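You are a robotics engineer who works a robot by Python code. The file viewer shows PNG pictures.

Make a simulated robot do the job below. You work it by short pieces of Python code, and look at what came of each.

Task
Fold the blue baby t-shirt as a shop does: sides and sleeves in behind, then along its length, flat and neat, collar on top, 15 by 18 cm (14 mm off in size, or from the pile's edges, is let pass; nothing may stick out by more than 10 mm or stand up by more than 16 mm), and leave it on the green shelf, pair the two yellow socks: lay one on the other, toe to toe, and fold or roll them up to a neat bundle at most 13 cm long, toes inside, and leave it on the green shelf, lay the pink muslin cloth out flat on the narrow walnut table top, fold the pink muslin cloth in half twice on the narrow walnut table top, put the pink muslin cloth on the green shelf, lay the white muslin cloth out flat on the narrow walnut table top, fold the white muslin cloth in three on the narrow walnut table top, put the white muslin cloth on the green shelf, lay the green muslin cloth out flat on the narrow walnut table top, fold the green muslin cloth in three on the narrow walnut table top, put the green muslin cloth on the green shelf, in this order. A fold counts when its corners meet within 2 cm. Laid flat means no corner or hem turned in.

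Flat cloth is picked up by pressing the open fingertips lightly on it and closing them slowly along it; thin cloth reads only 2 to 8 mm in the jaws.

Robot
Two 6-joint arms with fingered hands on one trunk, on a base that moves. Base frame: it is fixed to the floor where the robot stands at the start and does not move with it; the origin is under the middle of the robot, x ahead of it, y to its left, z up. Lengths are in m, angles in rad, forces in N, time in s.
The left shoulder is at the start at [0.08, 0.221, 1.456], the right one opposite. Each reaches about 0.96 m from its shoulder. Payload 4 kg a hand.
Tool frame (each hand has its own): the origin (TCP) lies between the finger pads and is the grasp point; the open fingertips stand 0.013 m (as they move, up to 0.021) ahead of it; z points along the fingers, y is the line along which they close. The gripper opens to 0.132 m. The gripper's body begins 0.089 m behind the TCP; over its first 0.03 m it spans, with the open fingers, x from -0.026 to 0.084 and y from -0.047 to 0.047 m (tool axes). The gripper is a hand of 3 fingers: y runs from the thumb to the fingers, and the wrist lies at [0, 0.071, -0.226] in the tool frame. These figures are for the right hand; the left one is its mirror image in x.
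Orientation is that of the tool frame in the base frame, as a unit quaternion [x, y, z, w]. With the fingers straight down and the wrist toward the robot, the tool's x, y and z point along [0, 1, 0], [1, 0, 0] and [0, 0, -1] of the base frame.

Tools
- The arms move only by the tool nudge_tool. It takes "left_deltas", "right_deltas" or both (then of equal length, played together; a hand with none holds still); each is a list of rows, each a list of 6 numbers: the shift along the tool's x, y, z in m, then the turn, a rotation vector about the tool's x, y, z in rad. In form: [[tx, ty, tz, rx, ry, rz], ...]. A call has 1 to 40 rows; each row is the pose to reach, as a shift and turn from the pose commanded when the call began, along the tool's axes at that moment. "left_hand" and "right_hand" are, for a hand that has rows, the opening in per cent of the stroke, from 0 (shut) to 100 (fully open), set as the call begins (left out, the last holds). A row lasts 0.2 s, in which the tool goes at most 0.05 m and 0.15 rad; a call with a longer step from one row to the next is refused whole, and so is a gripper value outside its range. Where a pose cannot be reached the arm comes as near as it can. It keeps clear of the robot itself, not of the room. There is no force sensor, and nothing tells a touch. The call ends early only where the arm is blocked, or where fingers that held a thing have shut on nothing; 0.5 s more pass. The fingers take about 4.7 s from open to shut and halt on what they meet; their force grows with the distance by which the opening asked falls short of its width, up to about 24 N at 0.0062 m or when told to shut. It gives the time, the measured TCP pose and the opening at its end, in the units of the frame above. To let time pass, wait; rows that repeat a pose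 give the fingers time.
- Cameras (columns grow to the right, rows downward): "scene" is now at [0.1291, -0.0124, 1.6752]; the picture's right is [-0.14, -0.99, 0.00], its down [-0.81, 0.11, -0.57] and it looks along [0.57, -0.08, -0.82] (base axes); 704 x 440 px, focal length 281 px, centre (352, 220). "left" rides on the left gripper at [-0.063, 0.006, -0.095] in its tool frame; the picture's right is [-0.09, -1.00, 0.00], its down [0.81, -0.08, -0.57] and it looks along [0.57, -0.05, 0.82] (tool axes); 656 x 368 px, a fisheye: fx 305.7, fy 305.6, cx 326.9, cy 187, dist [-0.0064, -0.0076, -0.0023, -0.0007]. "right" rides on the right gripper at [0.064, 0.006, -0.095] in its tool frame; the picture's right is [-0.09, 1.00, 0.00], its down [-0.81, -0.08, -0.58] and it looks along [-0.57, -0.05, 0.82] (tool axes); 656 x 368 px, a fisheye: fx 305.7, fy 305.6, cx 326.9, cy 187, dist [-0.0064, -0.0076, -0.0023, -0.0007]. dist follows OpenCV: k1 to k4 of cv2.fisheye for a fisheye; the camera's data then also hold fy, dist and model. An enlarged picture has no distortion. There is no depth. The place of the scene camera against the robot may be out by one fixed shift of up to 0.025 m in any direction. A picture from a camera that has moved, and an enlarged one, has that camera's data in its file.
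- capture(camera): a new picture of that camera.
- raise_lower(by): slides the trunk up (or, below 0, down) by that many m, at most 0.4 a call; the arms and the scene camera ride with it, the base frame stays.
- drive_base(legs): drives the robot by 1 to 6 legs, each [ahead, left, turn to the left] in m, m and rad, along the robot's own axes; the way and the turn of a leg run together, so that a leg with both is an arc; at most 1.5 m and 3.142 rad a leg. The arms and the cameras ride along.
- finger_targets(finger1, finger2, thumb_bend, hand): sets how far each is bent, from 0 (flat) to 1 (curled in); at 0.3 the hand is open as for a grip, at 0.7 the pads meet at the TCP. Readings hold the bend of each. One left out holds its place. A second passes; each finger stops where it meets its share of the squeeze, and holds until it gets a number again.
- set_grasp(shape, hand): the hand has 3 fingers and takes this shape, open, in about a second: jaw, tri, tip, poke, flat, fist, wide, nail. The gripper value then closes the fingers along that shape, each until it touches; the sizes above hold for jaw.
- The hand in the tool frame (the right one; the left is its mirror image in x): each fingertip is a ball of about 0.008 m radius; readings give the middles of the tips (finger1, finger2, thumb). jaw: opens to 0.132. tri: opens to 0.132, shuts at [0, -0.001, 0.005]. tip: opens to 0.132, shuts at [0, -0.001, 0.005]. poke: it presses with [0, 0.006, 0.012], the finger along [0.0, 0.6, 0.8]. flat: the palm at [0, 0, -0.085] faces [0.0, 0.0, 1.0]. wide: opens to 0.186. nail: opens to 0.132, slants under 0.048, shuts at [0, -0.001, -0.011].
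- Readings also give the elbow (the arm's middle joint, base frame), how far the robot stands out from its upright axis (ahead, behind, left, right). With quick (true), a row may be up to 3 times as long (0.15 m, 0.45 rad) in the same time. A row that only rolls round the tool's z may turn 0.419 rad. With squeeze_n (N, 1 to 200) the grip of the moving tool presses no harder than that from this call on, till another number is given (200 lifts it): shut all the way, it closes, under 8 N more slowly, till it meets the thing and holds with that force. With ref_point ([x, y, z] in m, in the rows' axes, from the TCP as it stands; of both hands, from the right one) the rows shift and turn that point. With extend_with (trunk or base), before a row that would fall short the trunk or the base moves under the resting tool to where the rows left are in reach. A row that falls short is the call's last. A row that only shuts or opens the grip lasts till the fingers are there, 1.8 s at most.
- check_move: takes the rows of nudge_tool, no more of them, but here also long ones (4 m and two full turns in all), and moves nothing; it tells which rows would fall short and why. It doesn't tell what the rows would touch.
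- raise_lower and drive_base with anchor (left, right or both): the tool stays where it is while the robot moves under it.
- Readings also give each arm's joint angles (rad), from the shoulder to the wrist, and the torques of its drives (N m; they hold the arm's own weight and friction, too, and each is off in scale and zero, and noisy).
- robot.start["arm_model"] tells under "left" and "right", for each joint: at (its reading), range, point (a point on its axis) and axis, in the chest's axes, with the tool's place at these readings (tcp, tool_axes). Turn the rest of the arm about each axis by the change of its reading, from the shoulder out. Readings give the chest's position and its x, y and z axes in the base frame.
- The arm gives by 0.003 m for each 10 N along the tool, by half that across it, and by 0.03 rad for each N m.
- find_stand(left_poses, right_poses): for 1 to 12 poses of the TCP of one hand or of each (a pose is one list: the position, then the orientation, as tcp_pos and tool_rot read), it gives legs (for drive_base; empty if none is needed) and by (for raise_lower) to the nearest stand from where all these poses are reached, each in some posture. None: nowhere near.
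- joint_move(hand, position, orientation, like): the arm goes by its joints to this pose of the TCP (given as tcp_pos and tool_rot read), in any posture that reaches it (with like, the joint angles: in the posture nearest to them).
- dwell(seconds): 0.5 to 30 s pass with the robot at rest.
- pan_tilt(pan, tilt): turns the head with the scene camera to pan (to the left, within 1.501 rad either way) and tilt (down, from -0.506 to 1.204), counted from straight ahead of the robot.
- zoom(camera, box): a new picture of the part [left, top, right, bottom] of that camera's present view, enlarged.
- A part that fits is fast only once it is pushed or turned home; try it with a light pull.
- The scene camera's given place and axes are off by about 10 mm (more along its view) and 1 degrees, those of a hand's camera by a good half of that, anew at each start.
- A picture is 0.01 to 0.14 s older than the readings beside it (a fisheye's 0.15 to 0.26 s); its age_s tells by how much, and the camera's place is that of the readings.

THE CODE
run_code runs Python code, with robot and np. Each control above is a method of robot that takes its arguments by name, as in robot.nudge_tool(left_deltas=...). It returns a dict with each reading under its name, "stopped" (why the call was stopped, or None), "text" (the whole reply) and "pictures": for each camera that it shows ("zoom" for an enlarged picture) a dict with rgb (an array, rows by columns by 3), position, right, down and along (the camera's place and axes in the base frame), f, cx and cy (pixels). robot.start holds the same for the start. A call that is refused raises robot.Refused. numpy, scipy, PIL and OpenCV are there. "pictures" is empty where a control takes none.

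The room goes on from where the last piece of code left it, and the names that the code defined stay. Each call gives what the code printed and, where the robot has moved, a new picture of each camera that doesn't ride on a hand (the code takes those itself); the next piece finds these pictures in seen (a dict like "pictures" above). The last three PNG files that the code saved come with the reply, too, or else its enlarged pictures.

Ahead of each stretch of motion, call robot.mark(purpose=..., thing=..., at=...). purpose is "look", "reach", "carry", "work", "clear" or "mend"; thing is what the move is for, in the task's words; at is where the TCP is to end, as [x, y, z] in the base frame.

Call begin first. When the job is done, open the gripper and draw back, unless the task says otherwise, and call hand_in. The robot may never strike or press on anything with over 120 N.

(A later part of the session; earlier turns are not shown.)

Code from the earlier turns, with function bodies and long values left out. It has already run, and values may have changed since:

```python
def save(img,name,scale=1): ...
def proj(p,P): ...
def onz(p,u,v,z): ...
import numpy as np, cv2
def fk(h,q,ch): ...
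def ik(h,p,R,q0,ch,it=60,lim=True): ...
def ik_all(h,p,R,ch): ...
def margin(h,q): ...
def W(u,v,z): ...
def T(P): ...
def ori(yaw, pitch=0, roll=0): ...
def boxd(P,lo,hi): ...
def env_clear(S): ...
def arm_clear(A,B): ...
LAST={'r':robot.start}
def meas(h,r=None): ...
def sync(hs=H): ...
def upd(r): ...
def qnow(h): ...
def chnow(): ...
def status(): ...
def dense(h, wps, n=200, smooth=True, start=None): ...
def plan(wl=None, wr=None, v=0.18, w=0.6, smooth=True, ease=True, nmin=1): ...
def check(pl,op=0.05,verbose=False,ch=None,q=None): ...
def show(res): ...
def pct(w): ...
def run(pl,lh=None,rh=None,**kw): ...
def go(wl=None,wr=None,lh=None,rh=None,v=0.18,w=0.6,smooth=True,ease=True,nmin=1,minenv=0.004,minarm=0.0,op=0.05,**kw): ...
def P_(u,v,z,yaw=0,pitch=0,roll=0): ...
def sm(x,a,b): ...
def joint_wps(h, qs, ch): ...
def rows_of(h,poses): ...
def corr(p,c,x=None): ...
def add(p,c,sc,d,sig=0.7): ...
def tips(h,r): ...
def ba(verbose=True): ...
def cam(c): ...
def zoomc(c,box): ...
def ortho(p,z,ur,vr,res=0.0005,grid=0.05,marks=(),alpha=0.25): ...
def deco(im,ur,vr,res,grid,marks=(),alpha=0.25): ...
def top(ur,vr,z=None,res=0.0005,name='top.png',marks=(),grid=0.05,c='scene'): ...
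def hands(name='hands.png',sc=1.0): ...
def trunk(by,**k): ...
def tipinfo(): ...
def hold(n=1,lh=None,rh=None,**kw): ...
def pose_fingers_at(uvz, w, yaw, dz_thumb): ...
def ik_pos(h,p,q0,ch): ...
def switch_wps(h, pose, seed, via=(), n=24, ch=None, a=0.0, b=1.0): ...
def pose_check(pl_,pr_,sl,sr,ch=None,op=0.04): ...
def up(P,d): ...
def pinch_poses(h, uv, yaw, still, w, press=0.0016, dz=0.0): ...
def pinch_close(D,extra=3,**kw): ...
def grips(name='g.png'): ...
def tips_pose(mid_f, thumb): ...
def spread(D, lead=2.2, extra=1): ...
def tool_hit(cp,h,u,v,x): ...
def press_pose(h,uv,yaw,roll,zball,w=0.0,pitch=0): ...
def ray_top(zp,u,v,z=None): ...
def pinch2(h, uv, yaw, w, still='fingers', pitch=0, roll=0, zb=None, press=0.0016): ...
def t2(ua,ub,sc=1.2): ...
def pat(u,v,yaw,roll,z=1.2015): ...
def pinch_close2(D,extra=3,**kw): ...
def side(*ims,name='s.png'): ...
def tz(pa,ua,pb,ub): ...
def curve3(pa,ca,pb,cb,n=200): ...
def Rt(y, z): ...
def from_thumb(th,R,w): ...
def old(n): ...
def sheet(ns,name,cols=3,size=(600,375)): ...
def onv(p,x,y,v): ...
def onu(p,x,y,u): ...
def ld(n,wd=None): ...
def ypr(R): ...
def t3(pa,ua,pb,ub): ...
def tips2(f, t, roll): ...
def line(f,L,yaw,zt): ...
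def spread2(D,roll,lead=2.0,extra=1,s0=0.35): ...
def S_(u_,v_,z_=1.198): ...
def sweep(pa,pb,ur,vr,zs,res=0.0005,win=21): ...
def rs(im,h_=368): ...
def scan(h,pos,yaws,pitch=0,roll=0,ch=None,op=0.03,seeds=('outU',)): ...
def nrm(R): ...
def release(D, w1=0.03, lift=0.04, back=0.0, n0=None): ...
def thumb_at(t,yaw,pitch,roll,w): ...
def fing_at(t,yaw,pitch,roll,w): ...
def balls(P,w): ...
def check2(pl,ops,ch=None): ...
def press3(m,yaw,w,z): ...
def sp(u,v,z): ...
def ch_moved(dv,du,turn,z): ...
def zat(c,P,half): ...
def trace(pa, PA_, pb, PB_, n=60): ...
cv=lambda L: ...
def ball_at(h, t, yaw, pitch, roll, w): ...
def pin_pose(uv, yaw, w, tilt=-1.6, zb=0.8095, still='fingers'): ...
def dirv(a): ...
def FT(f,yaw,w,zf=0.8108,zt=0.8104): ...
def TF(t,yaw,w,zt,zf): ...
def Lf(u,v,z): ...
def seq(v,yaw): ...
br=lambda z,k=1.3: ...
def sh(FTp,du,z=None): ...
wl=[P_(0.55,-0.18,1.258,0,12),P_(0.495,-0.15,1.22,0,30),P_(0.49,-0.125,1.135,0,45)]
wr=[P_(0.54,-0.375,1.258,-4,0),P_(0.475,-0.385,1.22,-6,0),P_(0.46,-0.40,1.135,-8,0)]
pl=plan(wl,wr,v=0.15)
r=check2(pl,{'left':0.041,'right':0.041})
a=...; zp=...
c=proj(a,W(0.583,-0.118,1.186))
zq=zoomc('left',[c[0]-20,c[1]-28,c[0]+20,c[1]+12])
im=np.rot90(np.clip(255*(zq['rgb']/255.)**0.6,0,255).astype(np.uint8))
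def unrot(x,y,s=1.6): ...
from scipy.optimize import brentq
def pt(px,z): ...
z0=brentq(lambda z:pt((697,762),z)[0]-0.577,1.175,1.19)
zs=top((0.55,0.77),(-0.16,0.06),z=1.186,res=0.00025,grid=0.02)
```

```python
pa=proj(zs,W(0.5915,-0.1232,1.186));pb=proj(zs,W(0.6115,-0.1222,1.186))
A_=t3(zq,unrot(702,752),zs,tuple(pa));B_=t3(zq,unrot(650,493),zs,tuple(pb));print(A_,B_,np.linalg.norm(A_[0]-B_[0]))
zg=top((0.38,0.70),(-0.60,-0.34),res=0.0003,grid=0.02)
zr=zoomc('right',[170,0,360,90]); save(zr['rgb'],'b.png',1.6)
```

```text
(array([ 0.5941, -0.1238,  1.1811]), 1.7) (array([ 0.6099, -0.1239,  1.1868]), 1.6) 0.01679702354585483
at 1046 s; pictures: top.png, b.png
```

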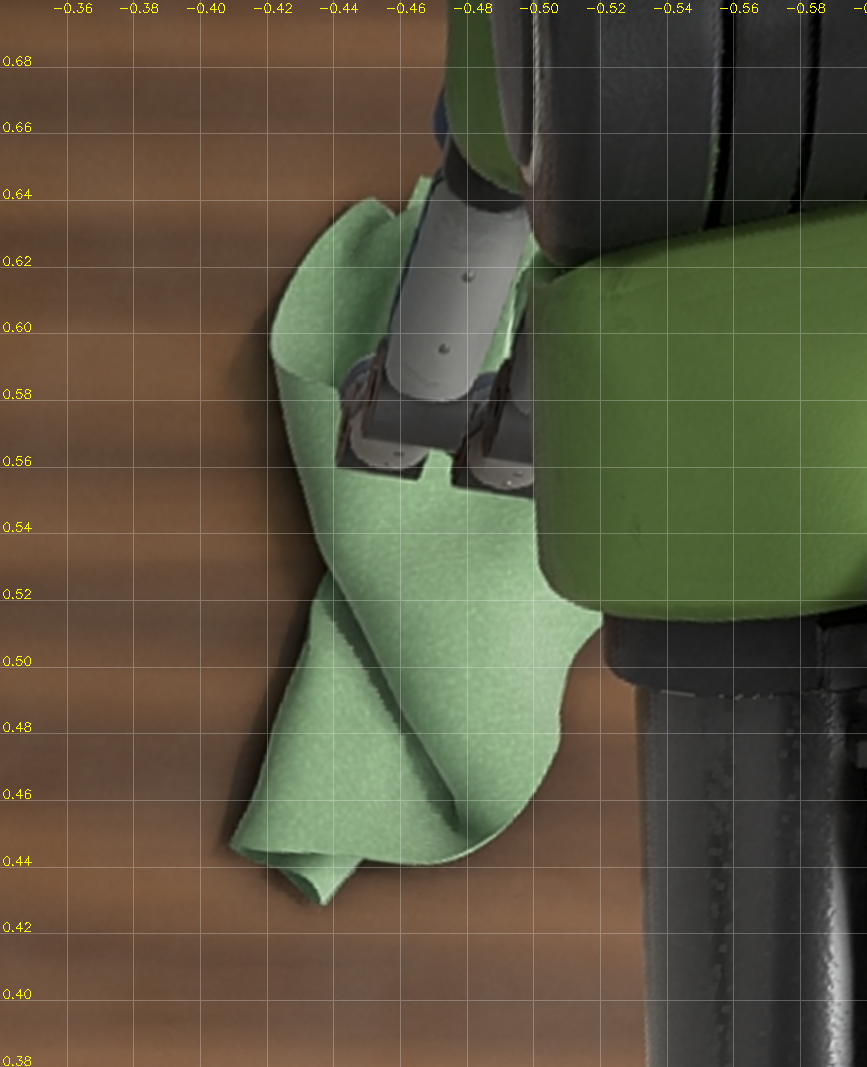

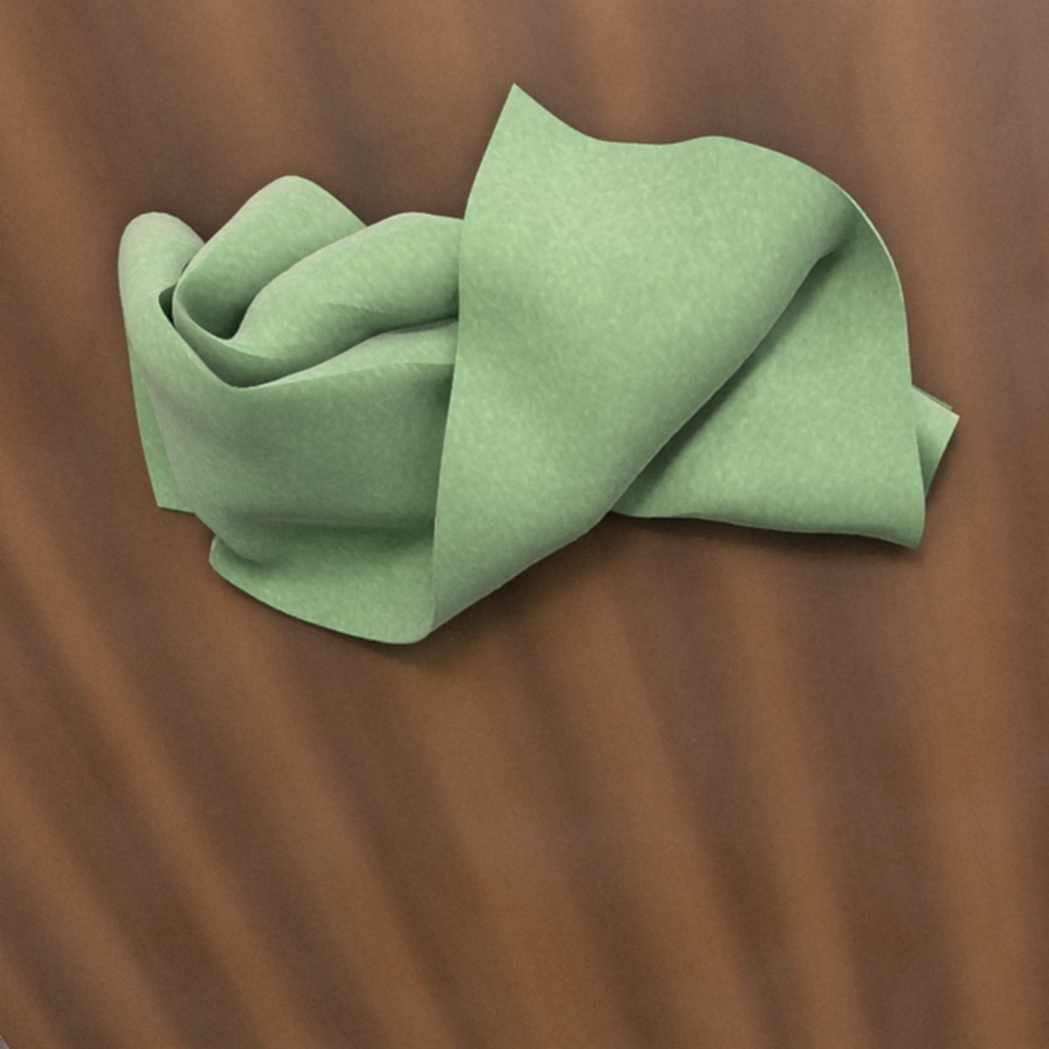

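```python
robot.mark(purpose='reach',thing='green muslin cloth',at=W(0.46,-0.40,0.953).tolist())
zr_hi=zr
trunk(-0.182); status(); a,b=hands(sc=1.2)
zs=top((0.38,0.70),(-0.60,-0.34),res=0.0003,grid=0.02)
zl=zat('left',(0.52,-0.47,0.82),45); save(br(zl,1.3),'b.png',1.5)
```

```text
left uvz [ 0.4898 -0.124   0.9552] err mm [0. 0. 0.] rot err 0.0 w 0.0406 q [-0.47 -0.43  2.17 -1.08 -0.53 -2.08]
right uvz [ 0.4597 -0.3989  0.9553] err mm [0. 0. 0.] rot err 0.0 w 0.041 q [-0.24 -0.08  2.24 -0.24 -1.49 -2.82]
clock 1048.2 chest z 1.4002 stopped None
at 1048 s; pictures: scene, hands.png, top.png, b.png
```

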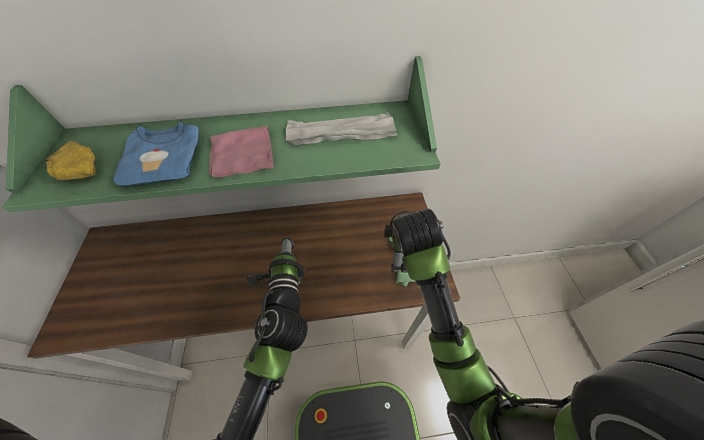

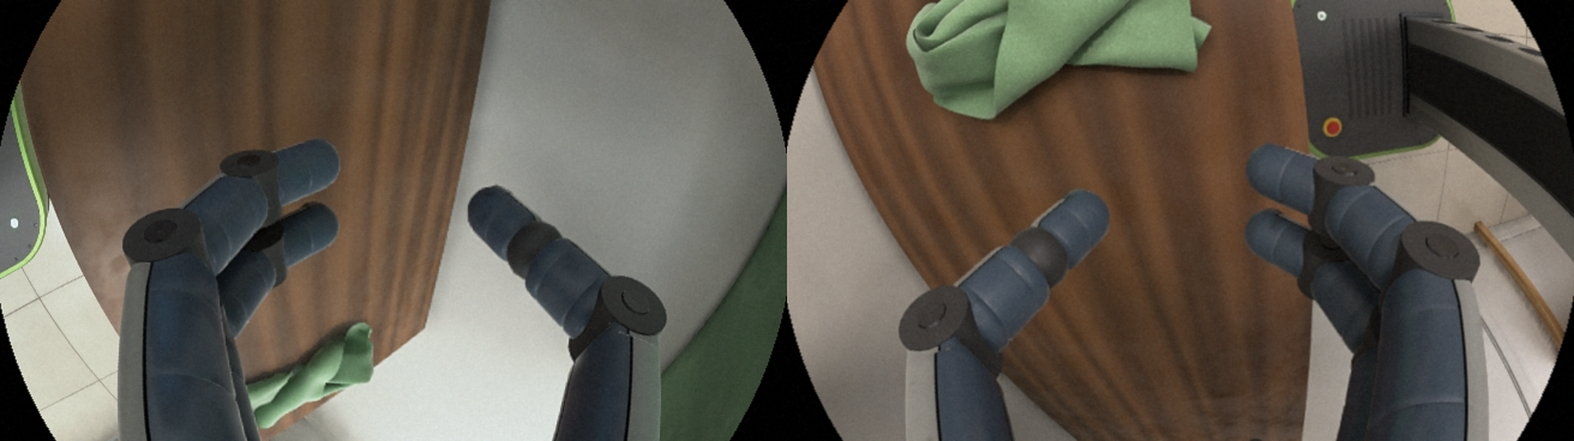

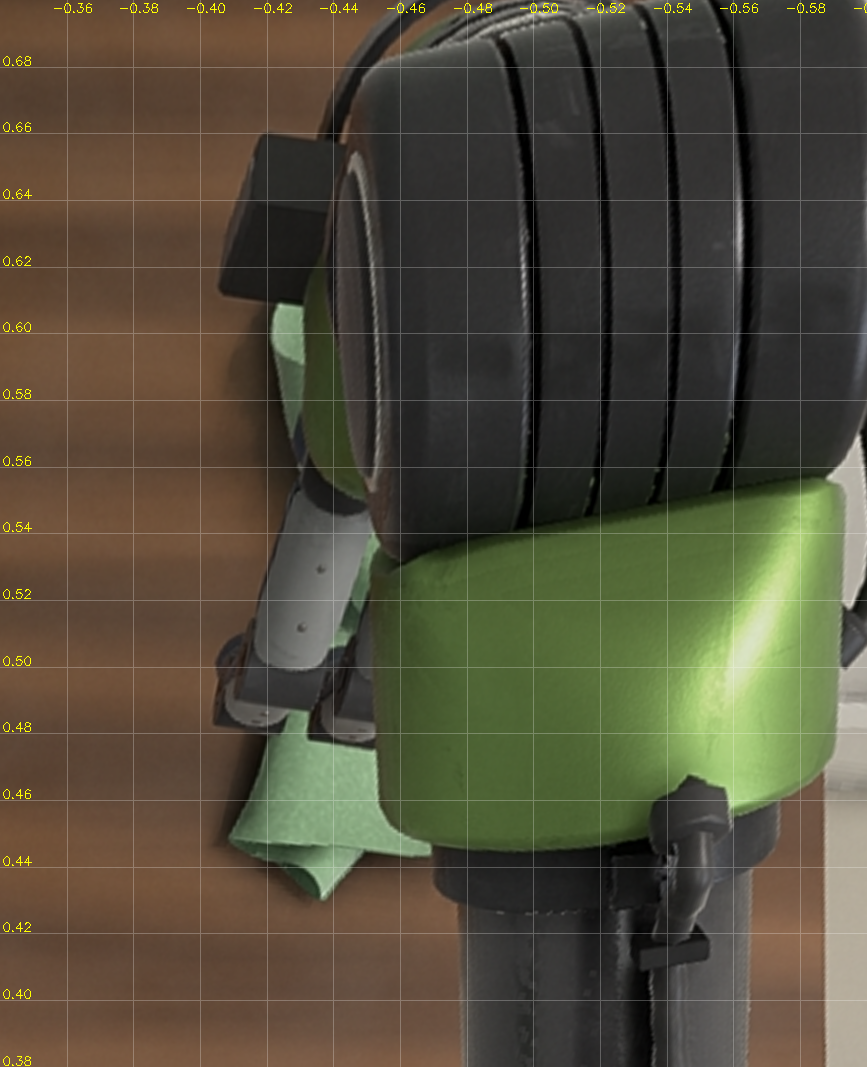

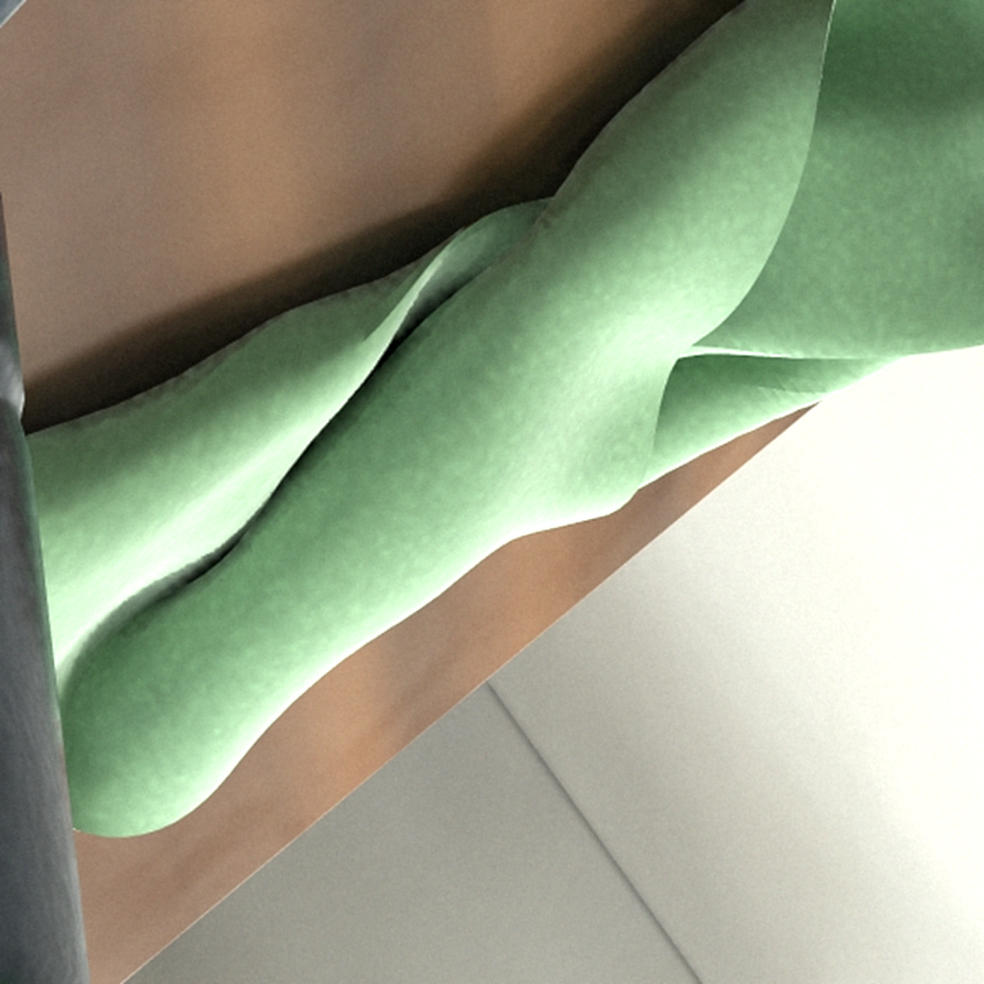

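```python
poly=[(0.517,-0.525),(0.513,-0.521),(0.50,-0.510),(0.48,-0.5075),(0.468,-0.503),(0.46,-0.497),(0.448,-0.485),(0.443,-0.476),(0.441,-0.467),(0.4425,-0.445),(0.444,-0.42),(0.447,-0.409)]
PB=[tuple(proj(zg,W(u,v,0.805))) for u,v in poly]
PA=[(x/1.6,y/1.6) for x,y in [(514,84),(550,115),(590,138),(660,145),(715,136),(800,160),(860,205),(895,270),(908,350),(912,420),(922,520),(917,548)]]
print(trace(zr_hi,PA,zg,PB))
print(T(onz(zr_hi,514/1.6,84/1.6,0.805)))
zr2=zoomc('right',[100,0,370,110]); save(zr2['rgb'],'a.png',1.6)
```

```text
[321.  52.] (array([ 0.5261, -0.531 ,  0.7729]), 0.0)
[344.  72.] (array([ 0.5951, -0.5902,  0.3133]), 0.0)
[369.  86.] (array([ 0.5632, -0.5636,  0.414 ]), 0.1)
[412.  91.] (array([ 0.481 , -0.4972,  0.89  ]), 0.0)
[447.  85.] (array([ 0.4759, -0.5047,  0.8144]), 0.0)
[500. 100.] (array([ 0.4565, -0.4927,  0.8473]), 0.0)
[538. 128.] (array([ 0.4454, -0.4776,  0.9176]), 0.0)
[559. 169.] (array([ 0.4401, -0.4703,  0.8113]), 0.0)
[568. 219.] (array([ 0.4405, -0.4535,  0.8093]), 0.0)
[570. 262.] (array([ 0.4428, -0.4383,  0.8055]), 0.1)
[576. 325.] (array([ 0.4452, -0.4149,  0.8057]), 0.1)
[573. 342.] (array([ 0.4477, -0.4087,  0.8042]), 0.6)
None
[ 0.5204 -0.5258  0.805 ]
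at 1048 s; pictures: a.png
```

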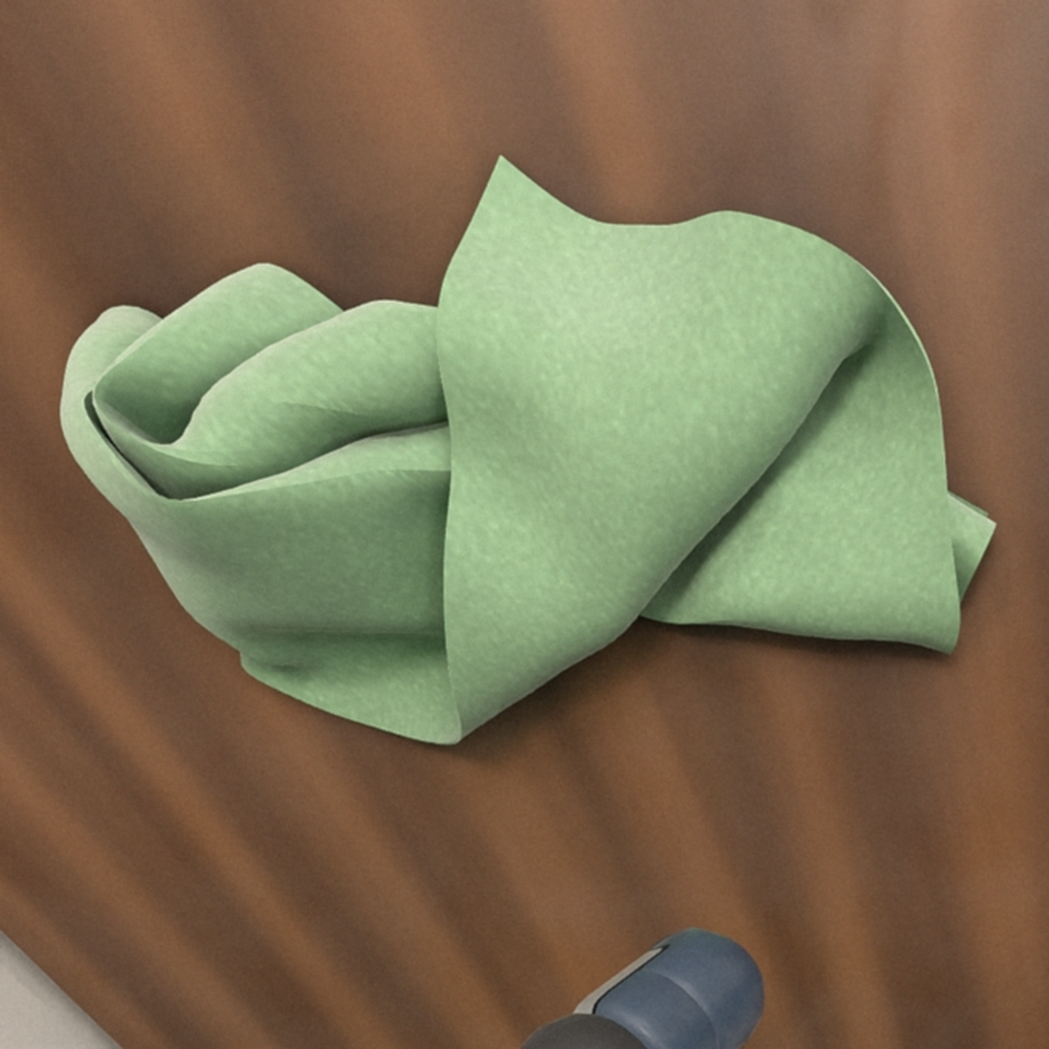

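```python
for nm,p1,p2 in [('P',(514,84),(500,156)),('bump',(715,136),(725,211)),('dip',(600,140),(600,221)),('far hem at heap',(463,219),(438,307)),('far hem crest',(455,365),(450,470)),('left end',(430,630),(460,740)),('fold',(290,177),(265,263)),('notch',(237,388),(170,498)),('near fold',(917,548),(950,653)),('near tip',(959,416),(996,523)),('crease',(835,250),(872,340))]:
    print(nm,t3(zr_hi,(p1[0]/1.6,p1[1]/1.6),zr2,(p2[0]/1.6,p2[1]/1.6)))
```

```text
P (array([ 0.5218, -0.5272,  0.7969]), 0.0)
bump (array([ 0.4762, -0.5054,  0.8089]), 0.2)
dip (array([ 0.5047, -0.5122,  0.7997]), 0.0)
far hem at heap (array([ 0.5389, -0.5034,  0.8203]), 0.0)
far hem crest (array([ 0.553 , -0.4771,  0.8192]), 0.1)
left end (array([ 0.5848, -0.4213,  0.8199]), 0.4)
fold (array([ 0.5831, -0.524 ,  0.7967]), 0.2)
notch (array([ 0.5969, -0.4834,  0.8499]), 0.2)
near fold (array([ 0.4481, -0.4081,  0.8023]), 0.0)
near tip (array([ 0.4304, -0.4364,  0.8078]), 0.1)
crease (array([ 0.4526, -0.4779,  0.8078]), 1.2)
at 1048 s; pictures: none, as the robot has not moved
```

```python
def pinFT(f,yaw,w,zf,zt):
    F,Tt=FT(np.array(f),yaw,w,zf,zt);A,_=tips2(F,Tt,0);R=A[1]
    return A,(W(*F)-R@np.array([0,0.006,0.005]),R)
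PR=pinFT((0.501,-0.472),-100,0.036,0.8135,0.8100); print(balls(PR[0],0.036))
robot.mark(purpose='reach',thing='green muslin cloth',at=PR[0][0].tolist())
wr=[P_(0.475,-0.46,0.905,-55),up(PR[0],0.045)]
wl=[P_(0.48,-0.07,0.93,10,25),P_(0.48,0.0,0.90,25,0)]
pl=plan(wl,wr,v=0.15,w=0.7); r=check2(pl,{'left':0.041,'right':0.041})
if r[0]<0.002 and r[1]>0.005 and r[2]>0.005:
    run(pl); status(); a,b=hands(sc=1.2)
    zr=zoomc('right',[200,60,440,300]); save(zr['rgb'],'a.png',1.5)
    save(ortho(b,0.808,(0.42,0.60),(-0.57,-0.40),res=0.0002,grid=0.02,marks=balls(PR[0],0.041)),'b.png')
```

```text
[[0.4892, -0.47, 0.8135], [0.5128, -0.4741, 0.8135], [0.4918, -0.5241, 0.81]]
ik 0.0 mar 0.08 (0.033, 'wrist', 'shelf', 'right', 12) (0.198, 'flange', 'wrist', 0) 14 {'left': [-0.02, -0.08, 2.06, -0.29, -1.34, -2.72], 'right': [-0.04, 0.13, 1.72, -0.64, -1.93, -1.56]}
left uvz [ 0.4806 -0.001   0.8998] err mm [ 0.6 -1.  -0.2] rot err 0.005 w 0.0406 q [-0.03 -0.09  2.07 -0.3  -1.35 -2.71]
right uvz [ 0.4952 -0.4983  0.861 ] err mm [-1.3 -0.3 -0.3] rot err 0.006 w 0.041 q [-0.04  0.12  1.74 -0.65 -1.93 -1.56]
clock 1052.2 chest z 1.4004 stopped None
at 1052 s; pictures: scene, hands.png, a.png, b.png
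```

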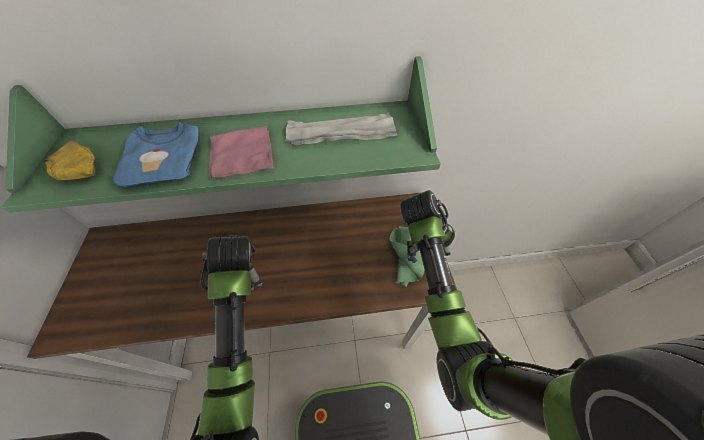

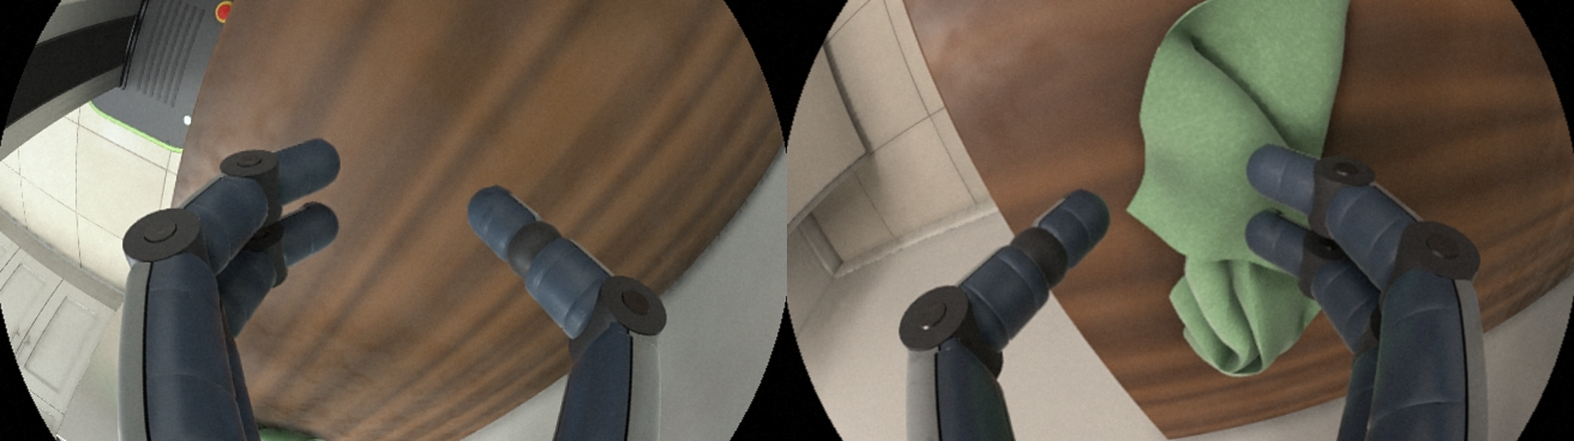

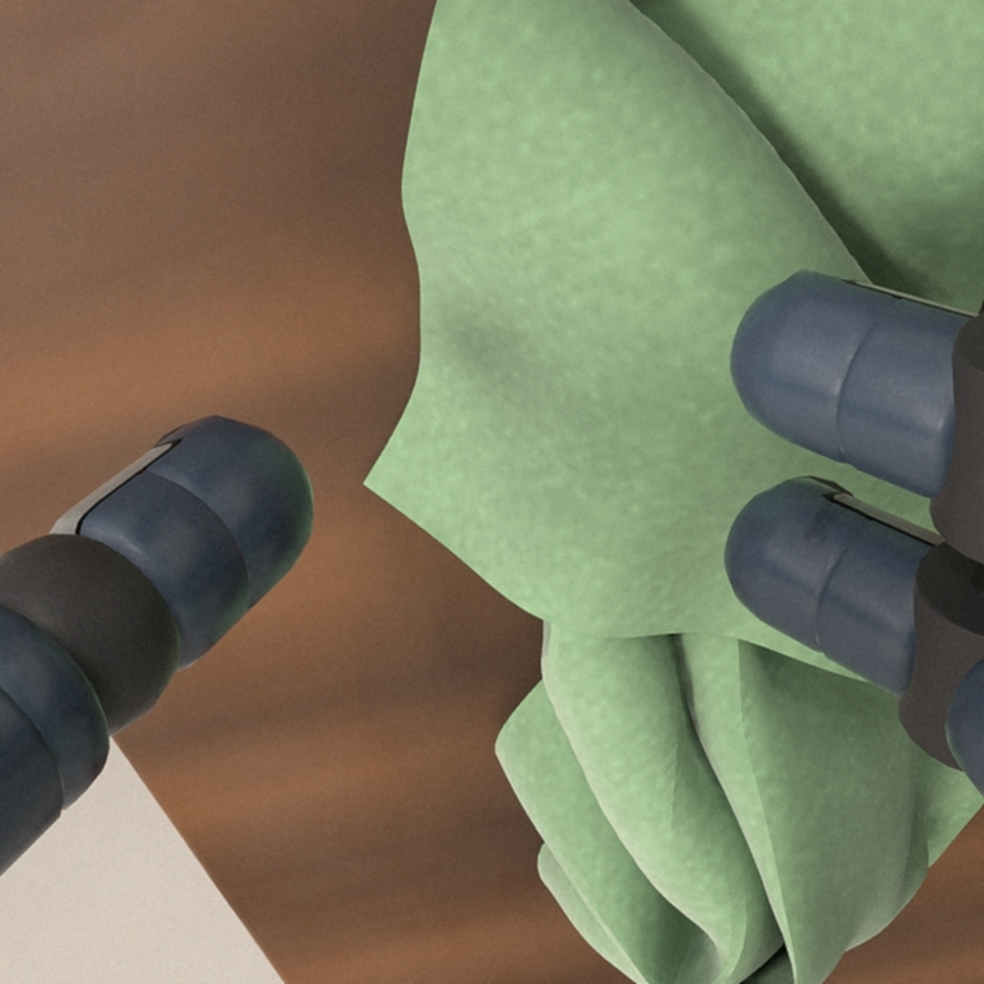

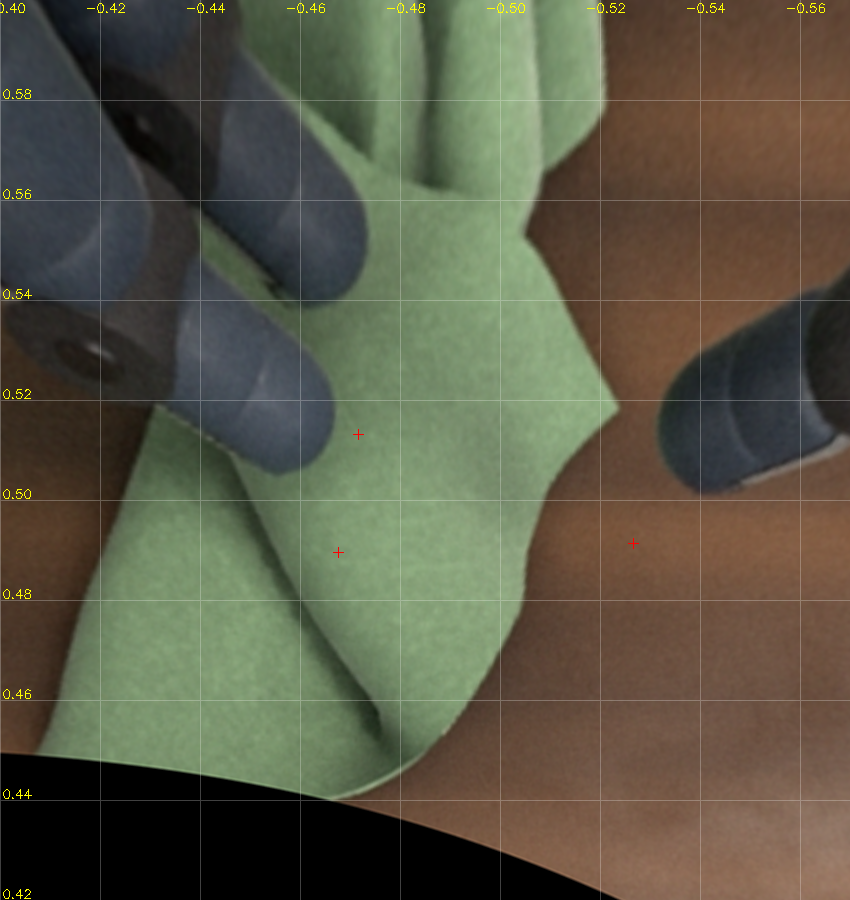

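```python
PR=pinFT((0.501,-0.4715),-102,0.041,0.8135,0.8098); print(balls(PR[0],0.041))
go(None,[up(PR[0],0.012),PR[0]],v=0.05); status(); tipinfo()
zr=zoomc('right',[200,40,440,280]); save(zr['rgb'],'a.png',1.5)
```

```text
[[0.4893, -0.4691, 0.8135], [0.5127, -0.4741, 0.8135], [0.489, -0.5282, 0.8098]]
left uvz [ 0.4801 -0.0006  0.8996] err mm [ 0.1 -0.6 -0.4] rot err 0.005 w 0.0406 q [-0.03 -0.09  2.07 -0.3  -1.34 -2.71]
right uvz [ 0.4934 -0.5005  0.8175] err mm [-1.6 -0.8  1.3] rot err 0.007 w 0.0411 q [-0.04  0.11  1.62 -0.62 -1.85 -1.46]
clock 1053.9 chest z 1.4005 stopped None
left tips uvz [[0.448, -0.0016, 0.8948], [0.4581, -0.0239, 0.8945], [0.5074, 0.0119, 0.8957]] bend [0.57, 0.58, 0.58] tq [0.89, 7.49, -0.28, 8.29, -0.3, 0.59, -0.07]
right tips uvz [[0.4877, -0.4692, 0.8152], [0.5104, -0.4747, 0.8149], [0.4877, -0.5286, 0.8108]] bend [0.57, 0.57, 0.58] tq [-1.86, 10.65, -0.22, 6.65, -0.16, 0.09, -0.11]
at 1054 s; pictures: scene, a.png
```

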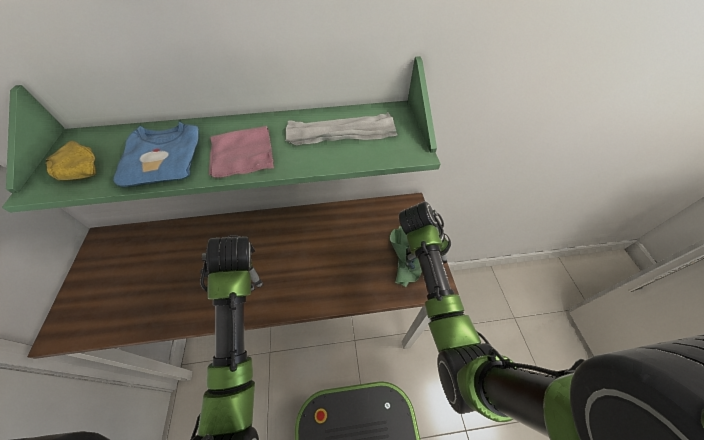

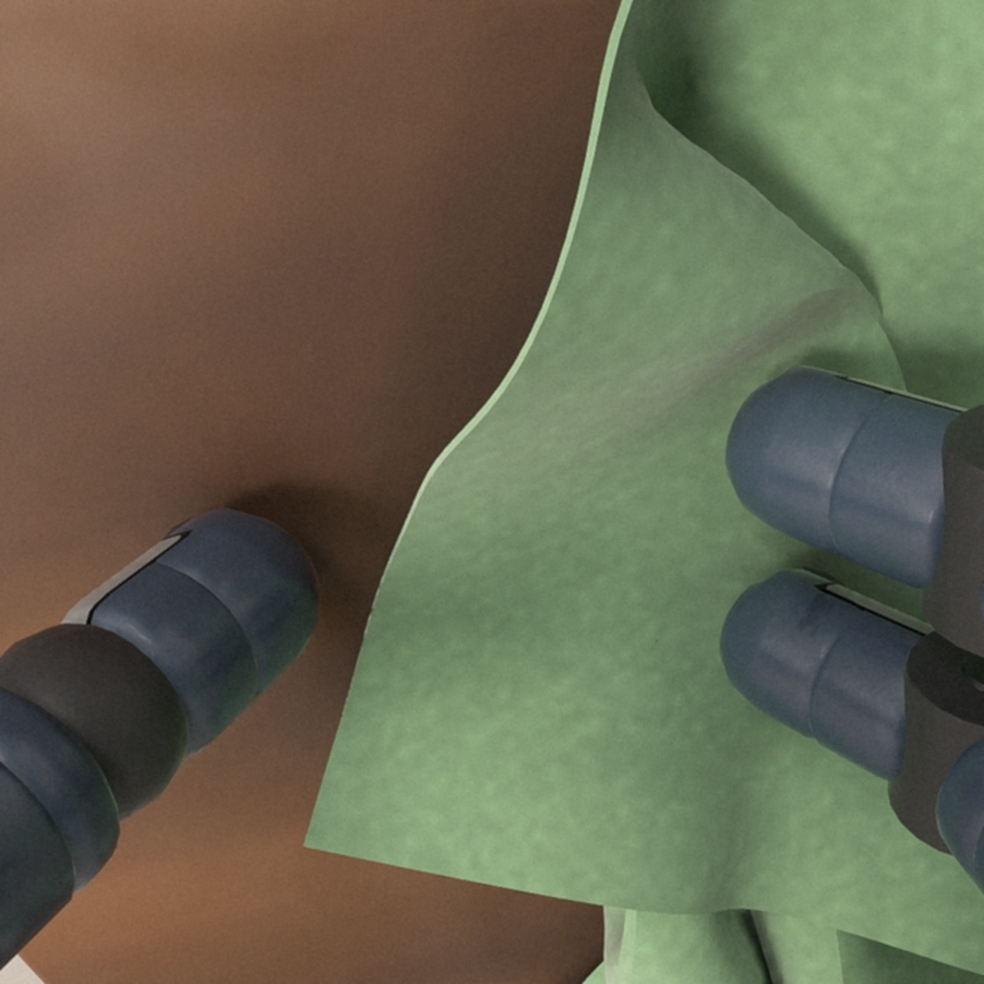

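```python
pinch_close({'right':PR},extra=3); print(LAST['r']['right_bend'])
zr=zoomc('right',[220,60,440,260]); save(zr['rgb'],'a.png')
robot.mark(purpose='work',thing='green muslin cloth',at=W(0.485,-0.27,0.93).tolist())
wr=[P_(0.495,-0.465,0.865,-95),P_(0.488,-0.39,0.915,-80),P_(0.485,-0.28,0.925,-62)]
pl=plan(None,wr,v=0.10,w=0.5); r=check2(pl,{'left':0.041,'right':0.0})
if r[0]<0.002 and r[1]>0.005 and r[2]>0.005:
    run(pl); status(); a,b=hands(sc=1.2); zs=top((0.36,0.72),(-0.58,-0.16),res=0.0004)
```

```text
[0.72, 0.71, 0.7]
ik 0.0 mar 0.0 (0.025, 'wrist', 'shelf', 'right', 5) (0.085, 'wrist', 'wrist', 14) 15 {'right': [-0.59, 0.22, 1.77, -0.76, -1.96, -1.78]}
left uvz [ 0.4803 -0.0001  0.8992] err mm [ 0.3 -0.1 -0.8] rot err 0.006 w 0.0406 q [-0.03 -0.09  2.07 -0.3  -1.34 -2.71]
right uvz [ 0.4852 -0.2796  0.9232] err mm [ 0.2  0.4 -1.8] rot err 0.013 w 0.0 q [-0.59  0.22  1.78 -0.76 -1.97 -1.78]
clock 1060.9 chest z 1.4004 stopped None
at 1061 s; pictures: scene, a.png, hands.png, top.png
```

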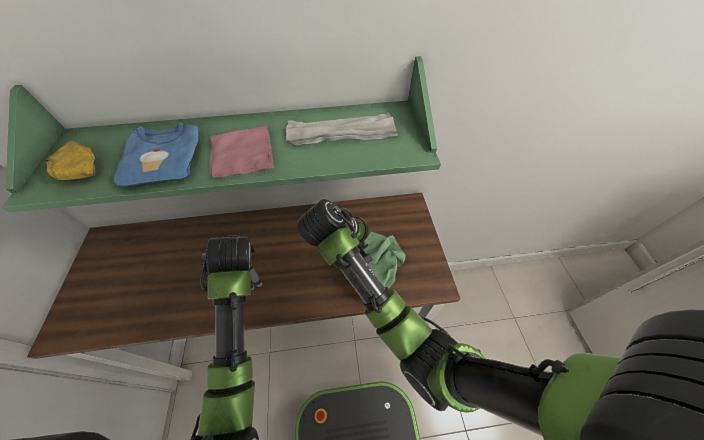

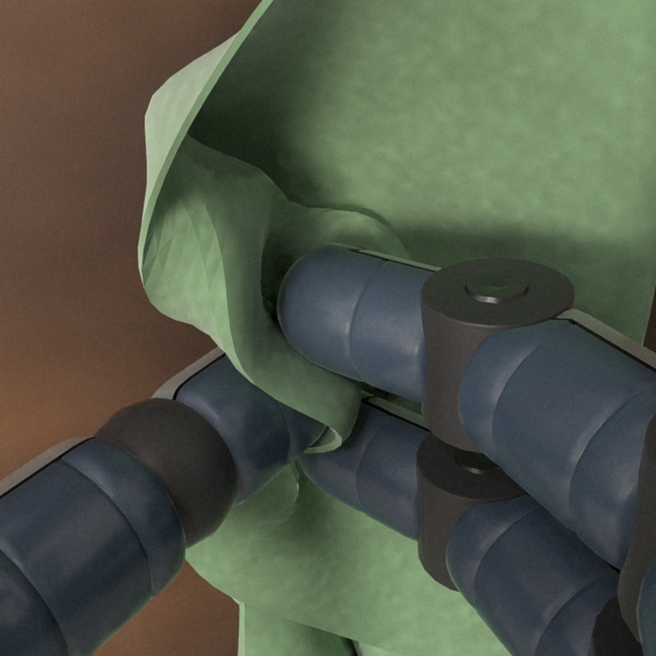

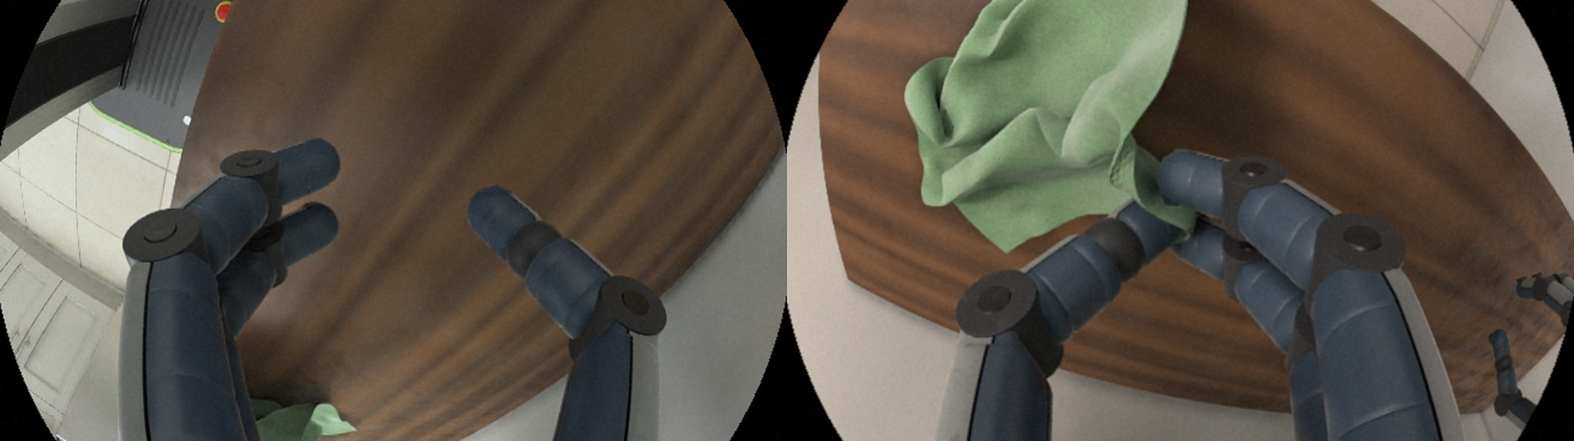

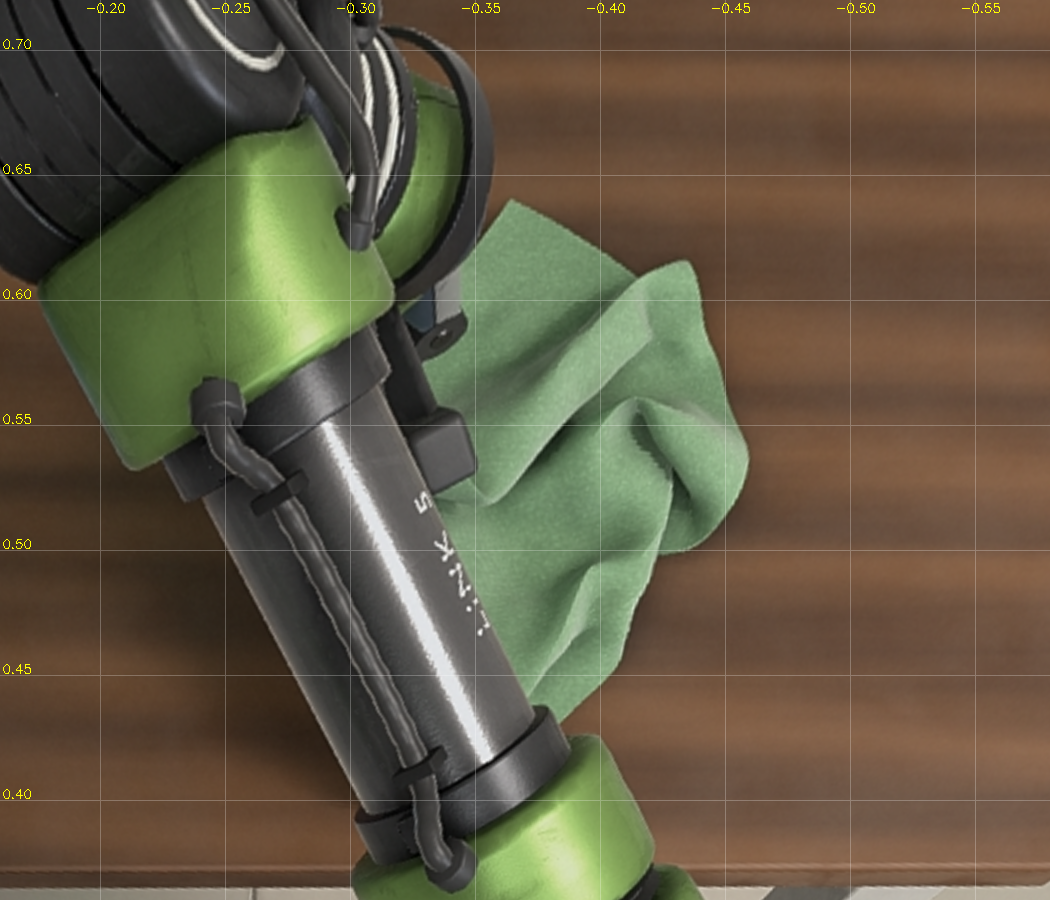

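```python
robot.mark(purpose='work',thing='green muslin cloth',at=W(0.565,-0.14,0.826).tolist())
wr=[P_(0.52,-0.215,0.875,-50),P_(0.55,-0.165,0.845,-42),P_(0.565,-0.14,0.826,-40)]
wl=[P_(0.49,0.04,0.895,25,0,-5),P_(0.50,0.07,0.885,25,0,-10),P_(0.51,0.08,0.88,25,0,-12)]
pl=plan(wl,wr,v=0.09,w=0.5); r=check2(pl,{'left':0.041,'right':0.0})
if r[0]<0.002 and r[1]>0.005 and r[2]>0.005:
    run(pl); status(); a,b=hands(sc=1.2); zs=top((0.36,0.72),(-0.50,-0.06),res=0.0004)
    zl=zat('left',(0.565,-0.14,0.82),40); save(np.ascontiguousarray(br(zl,1.5)[::-1,::-1]),'a.png')
```

```text
ik 0.0 mar 0.05 (0.028, 'fing', 'table', 'right', 12) (0.086, 'wrist', 'wrist', 0) 13 {'left': [0.32, 0.04, 1.88, 0.09, -1.29, -2.96], 'right': [-0.71, 0.55, 0.99, -0.69, -1.44, -1.67]}
left uvz [0.5103 0.0801 0.8796] err mm [ 0.3  0.1 -0.4] rot err 0.007 w 0.0406 q [ 0.32  0.03  1.89  0.09 -1.28 -2.96]
right uvz [ 0.5655 -0.1403  0.8227] err mm [ 0.5 -0.3 -3.3] rot err 0.011 w 0.0 q [-0.71  0.54  1.   -0.69 -1.45 -1.67]
clock 1064.5 chest z 1.4004 stopped None
at 1065 s; pictures: scene, hands.png, top.png, a.png
```

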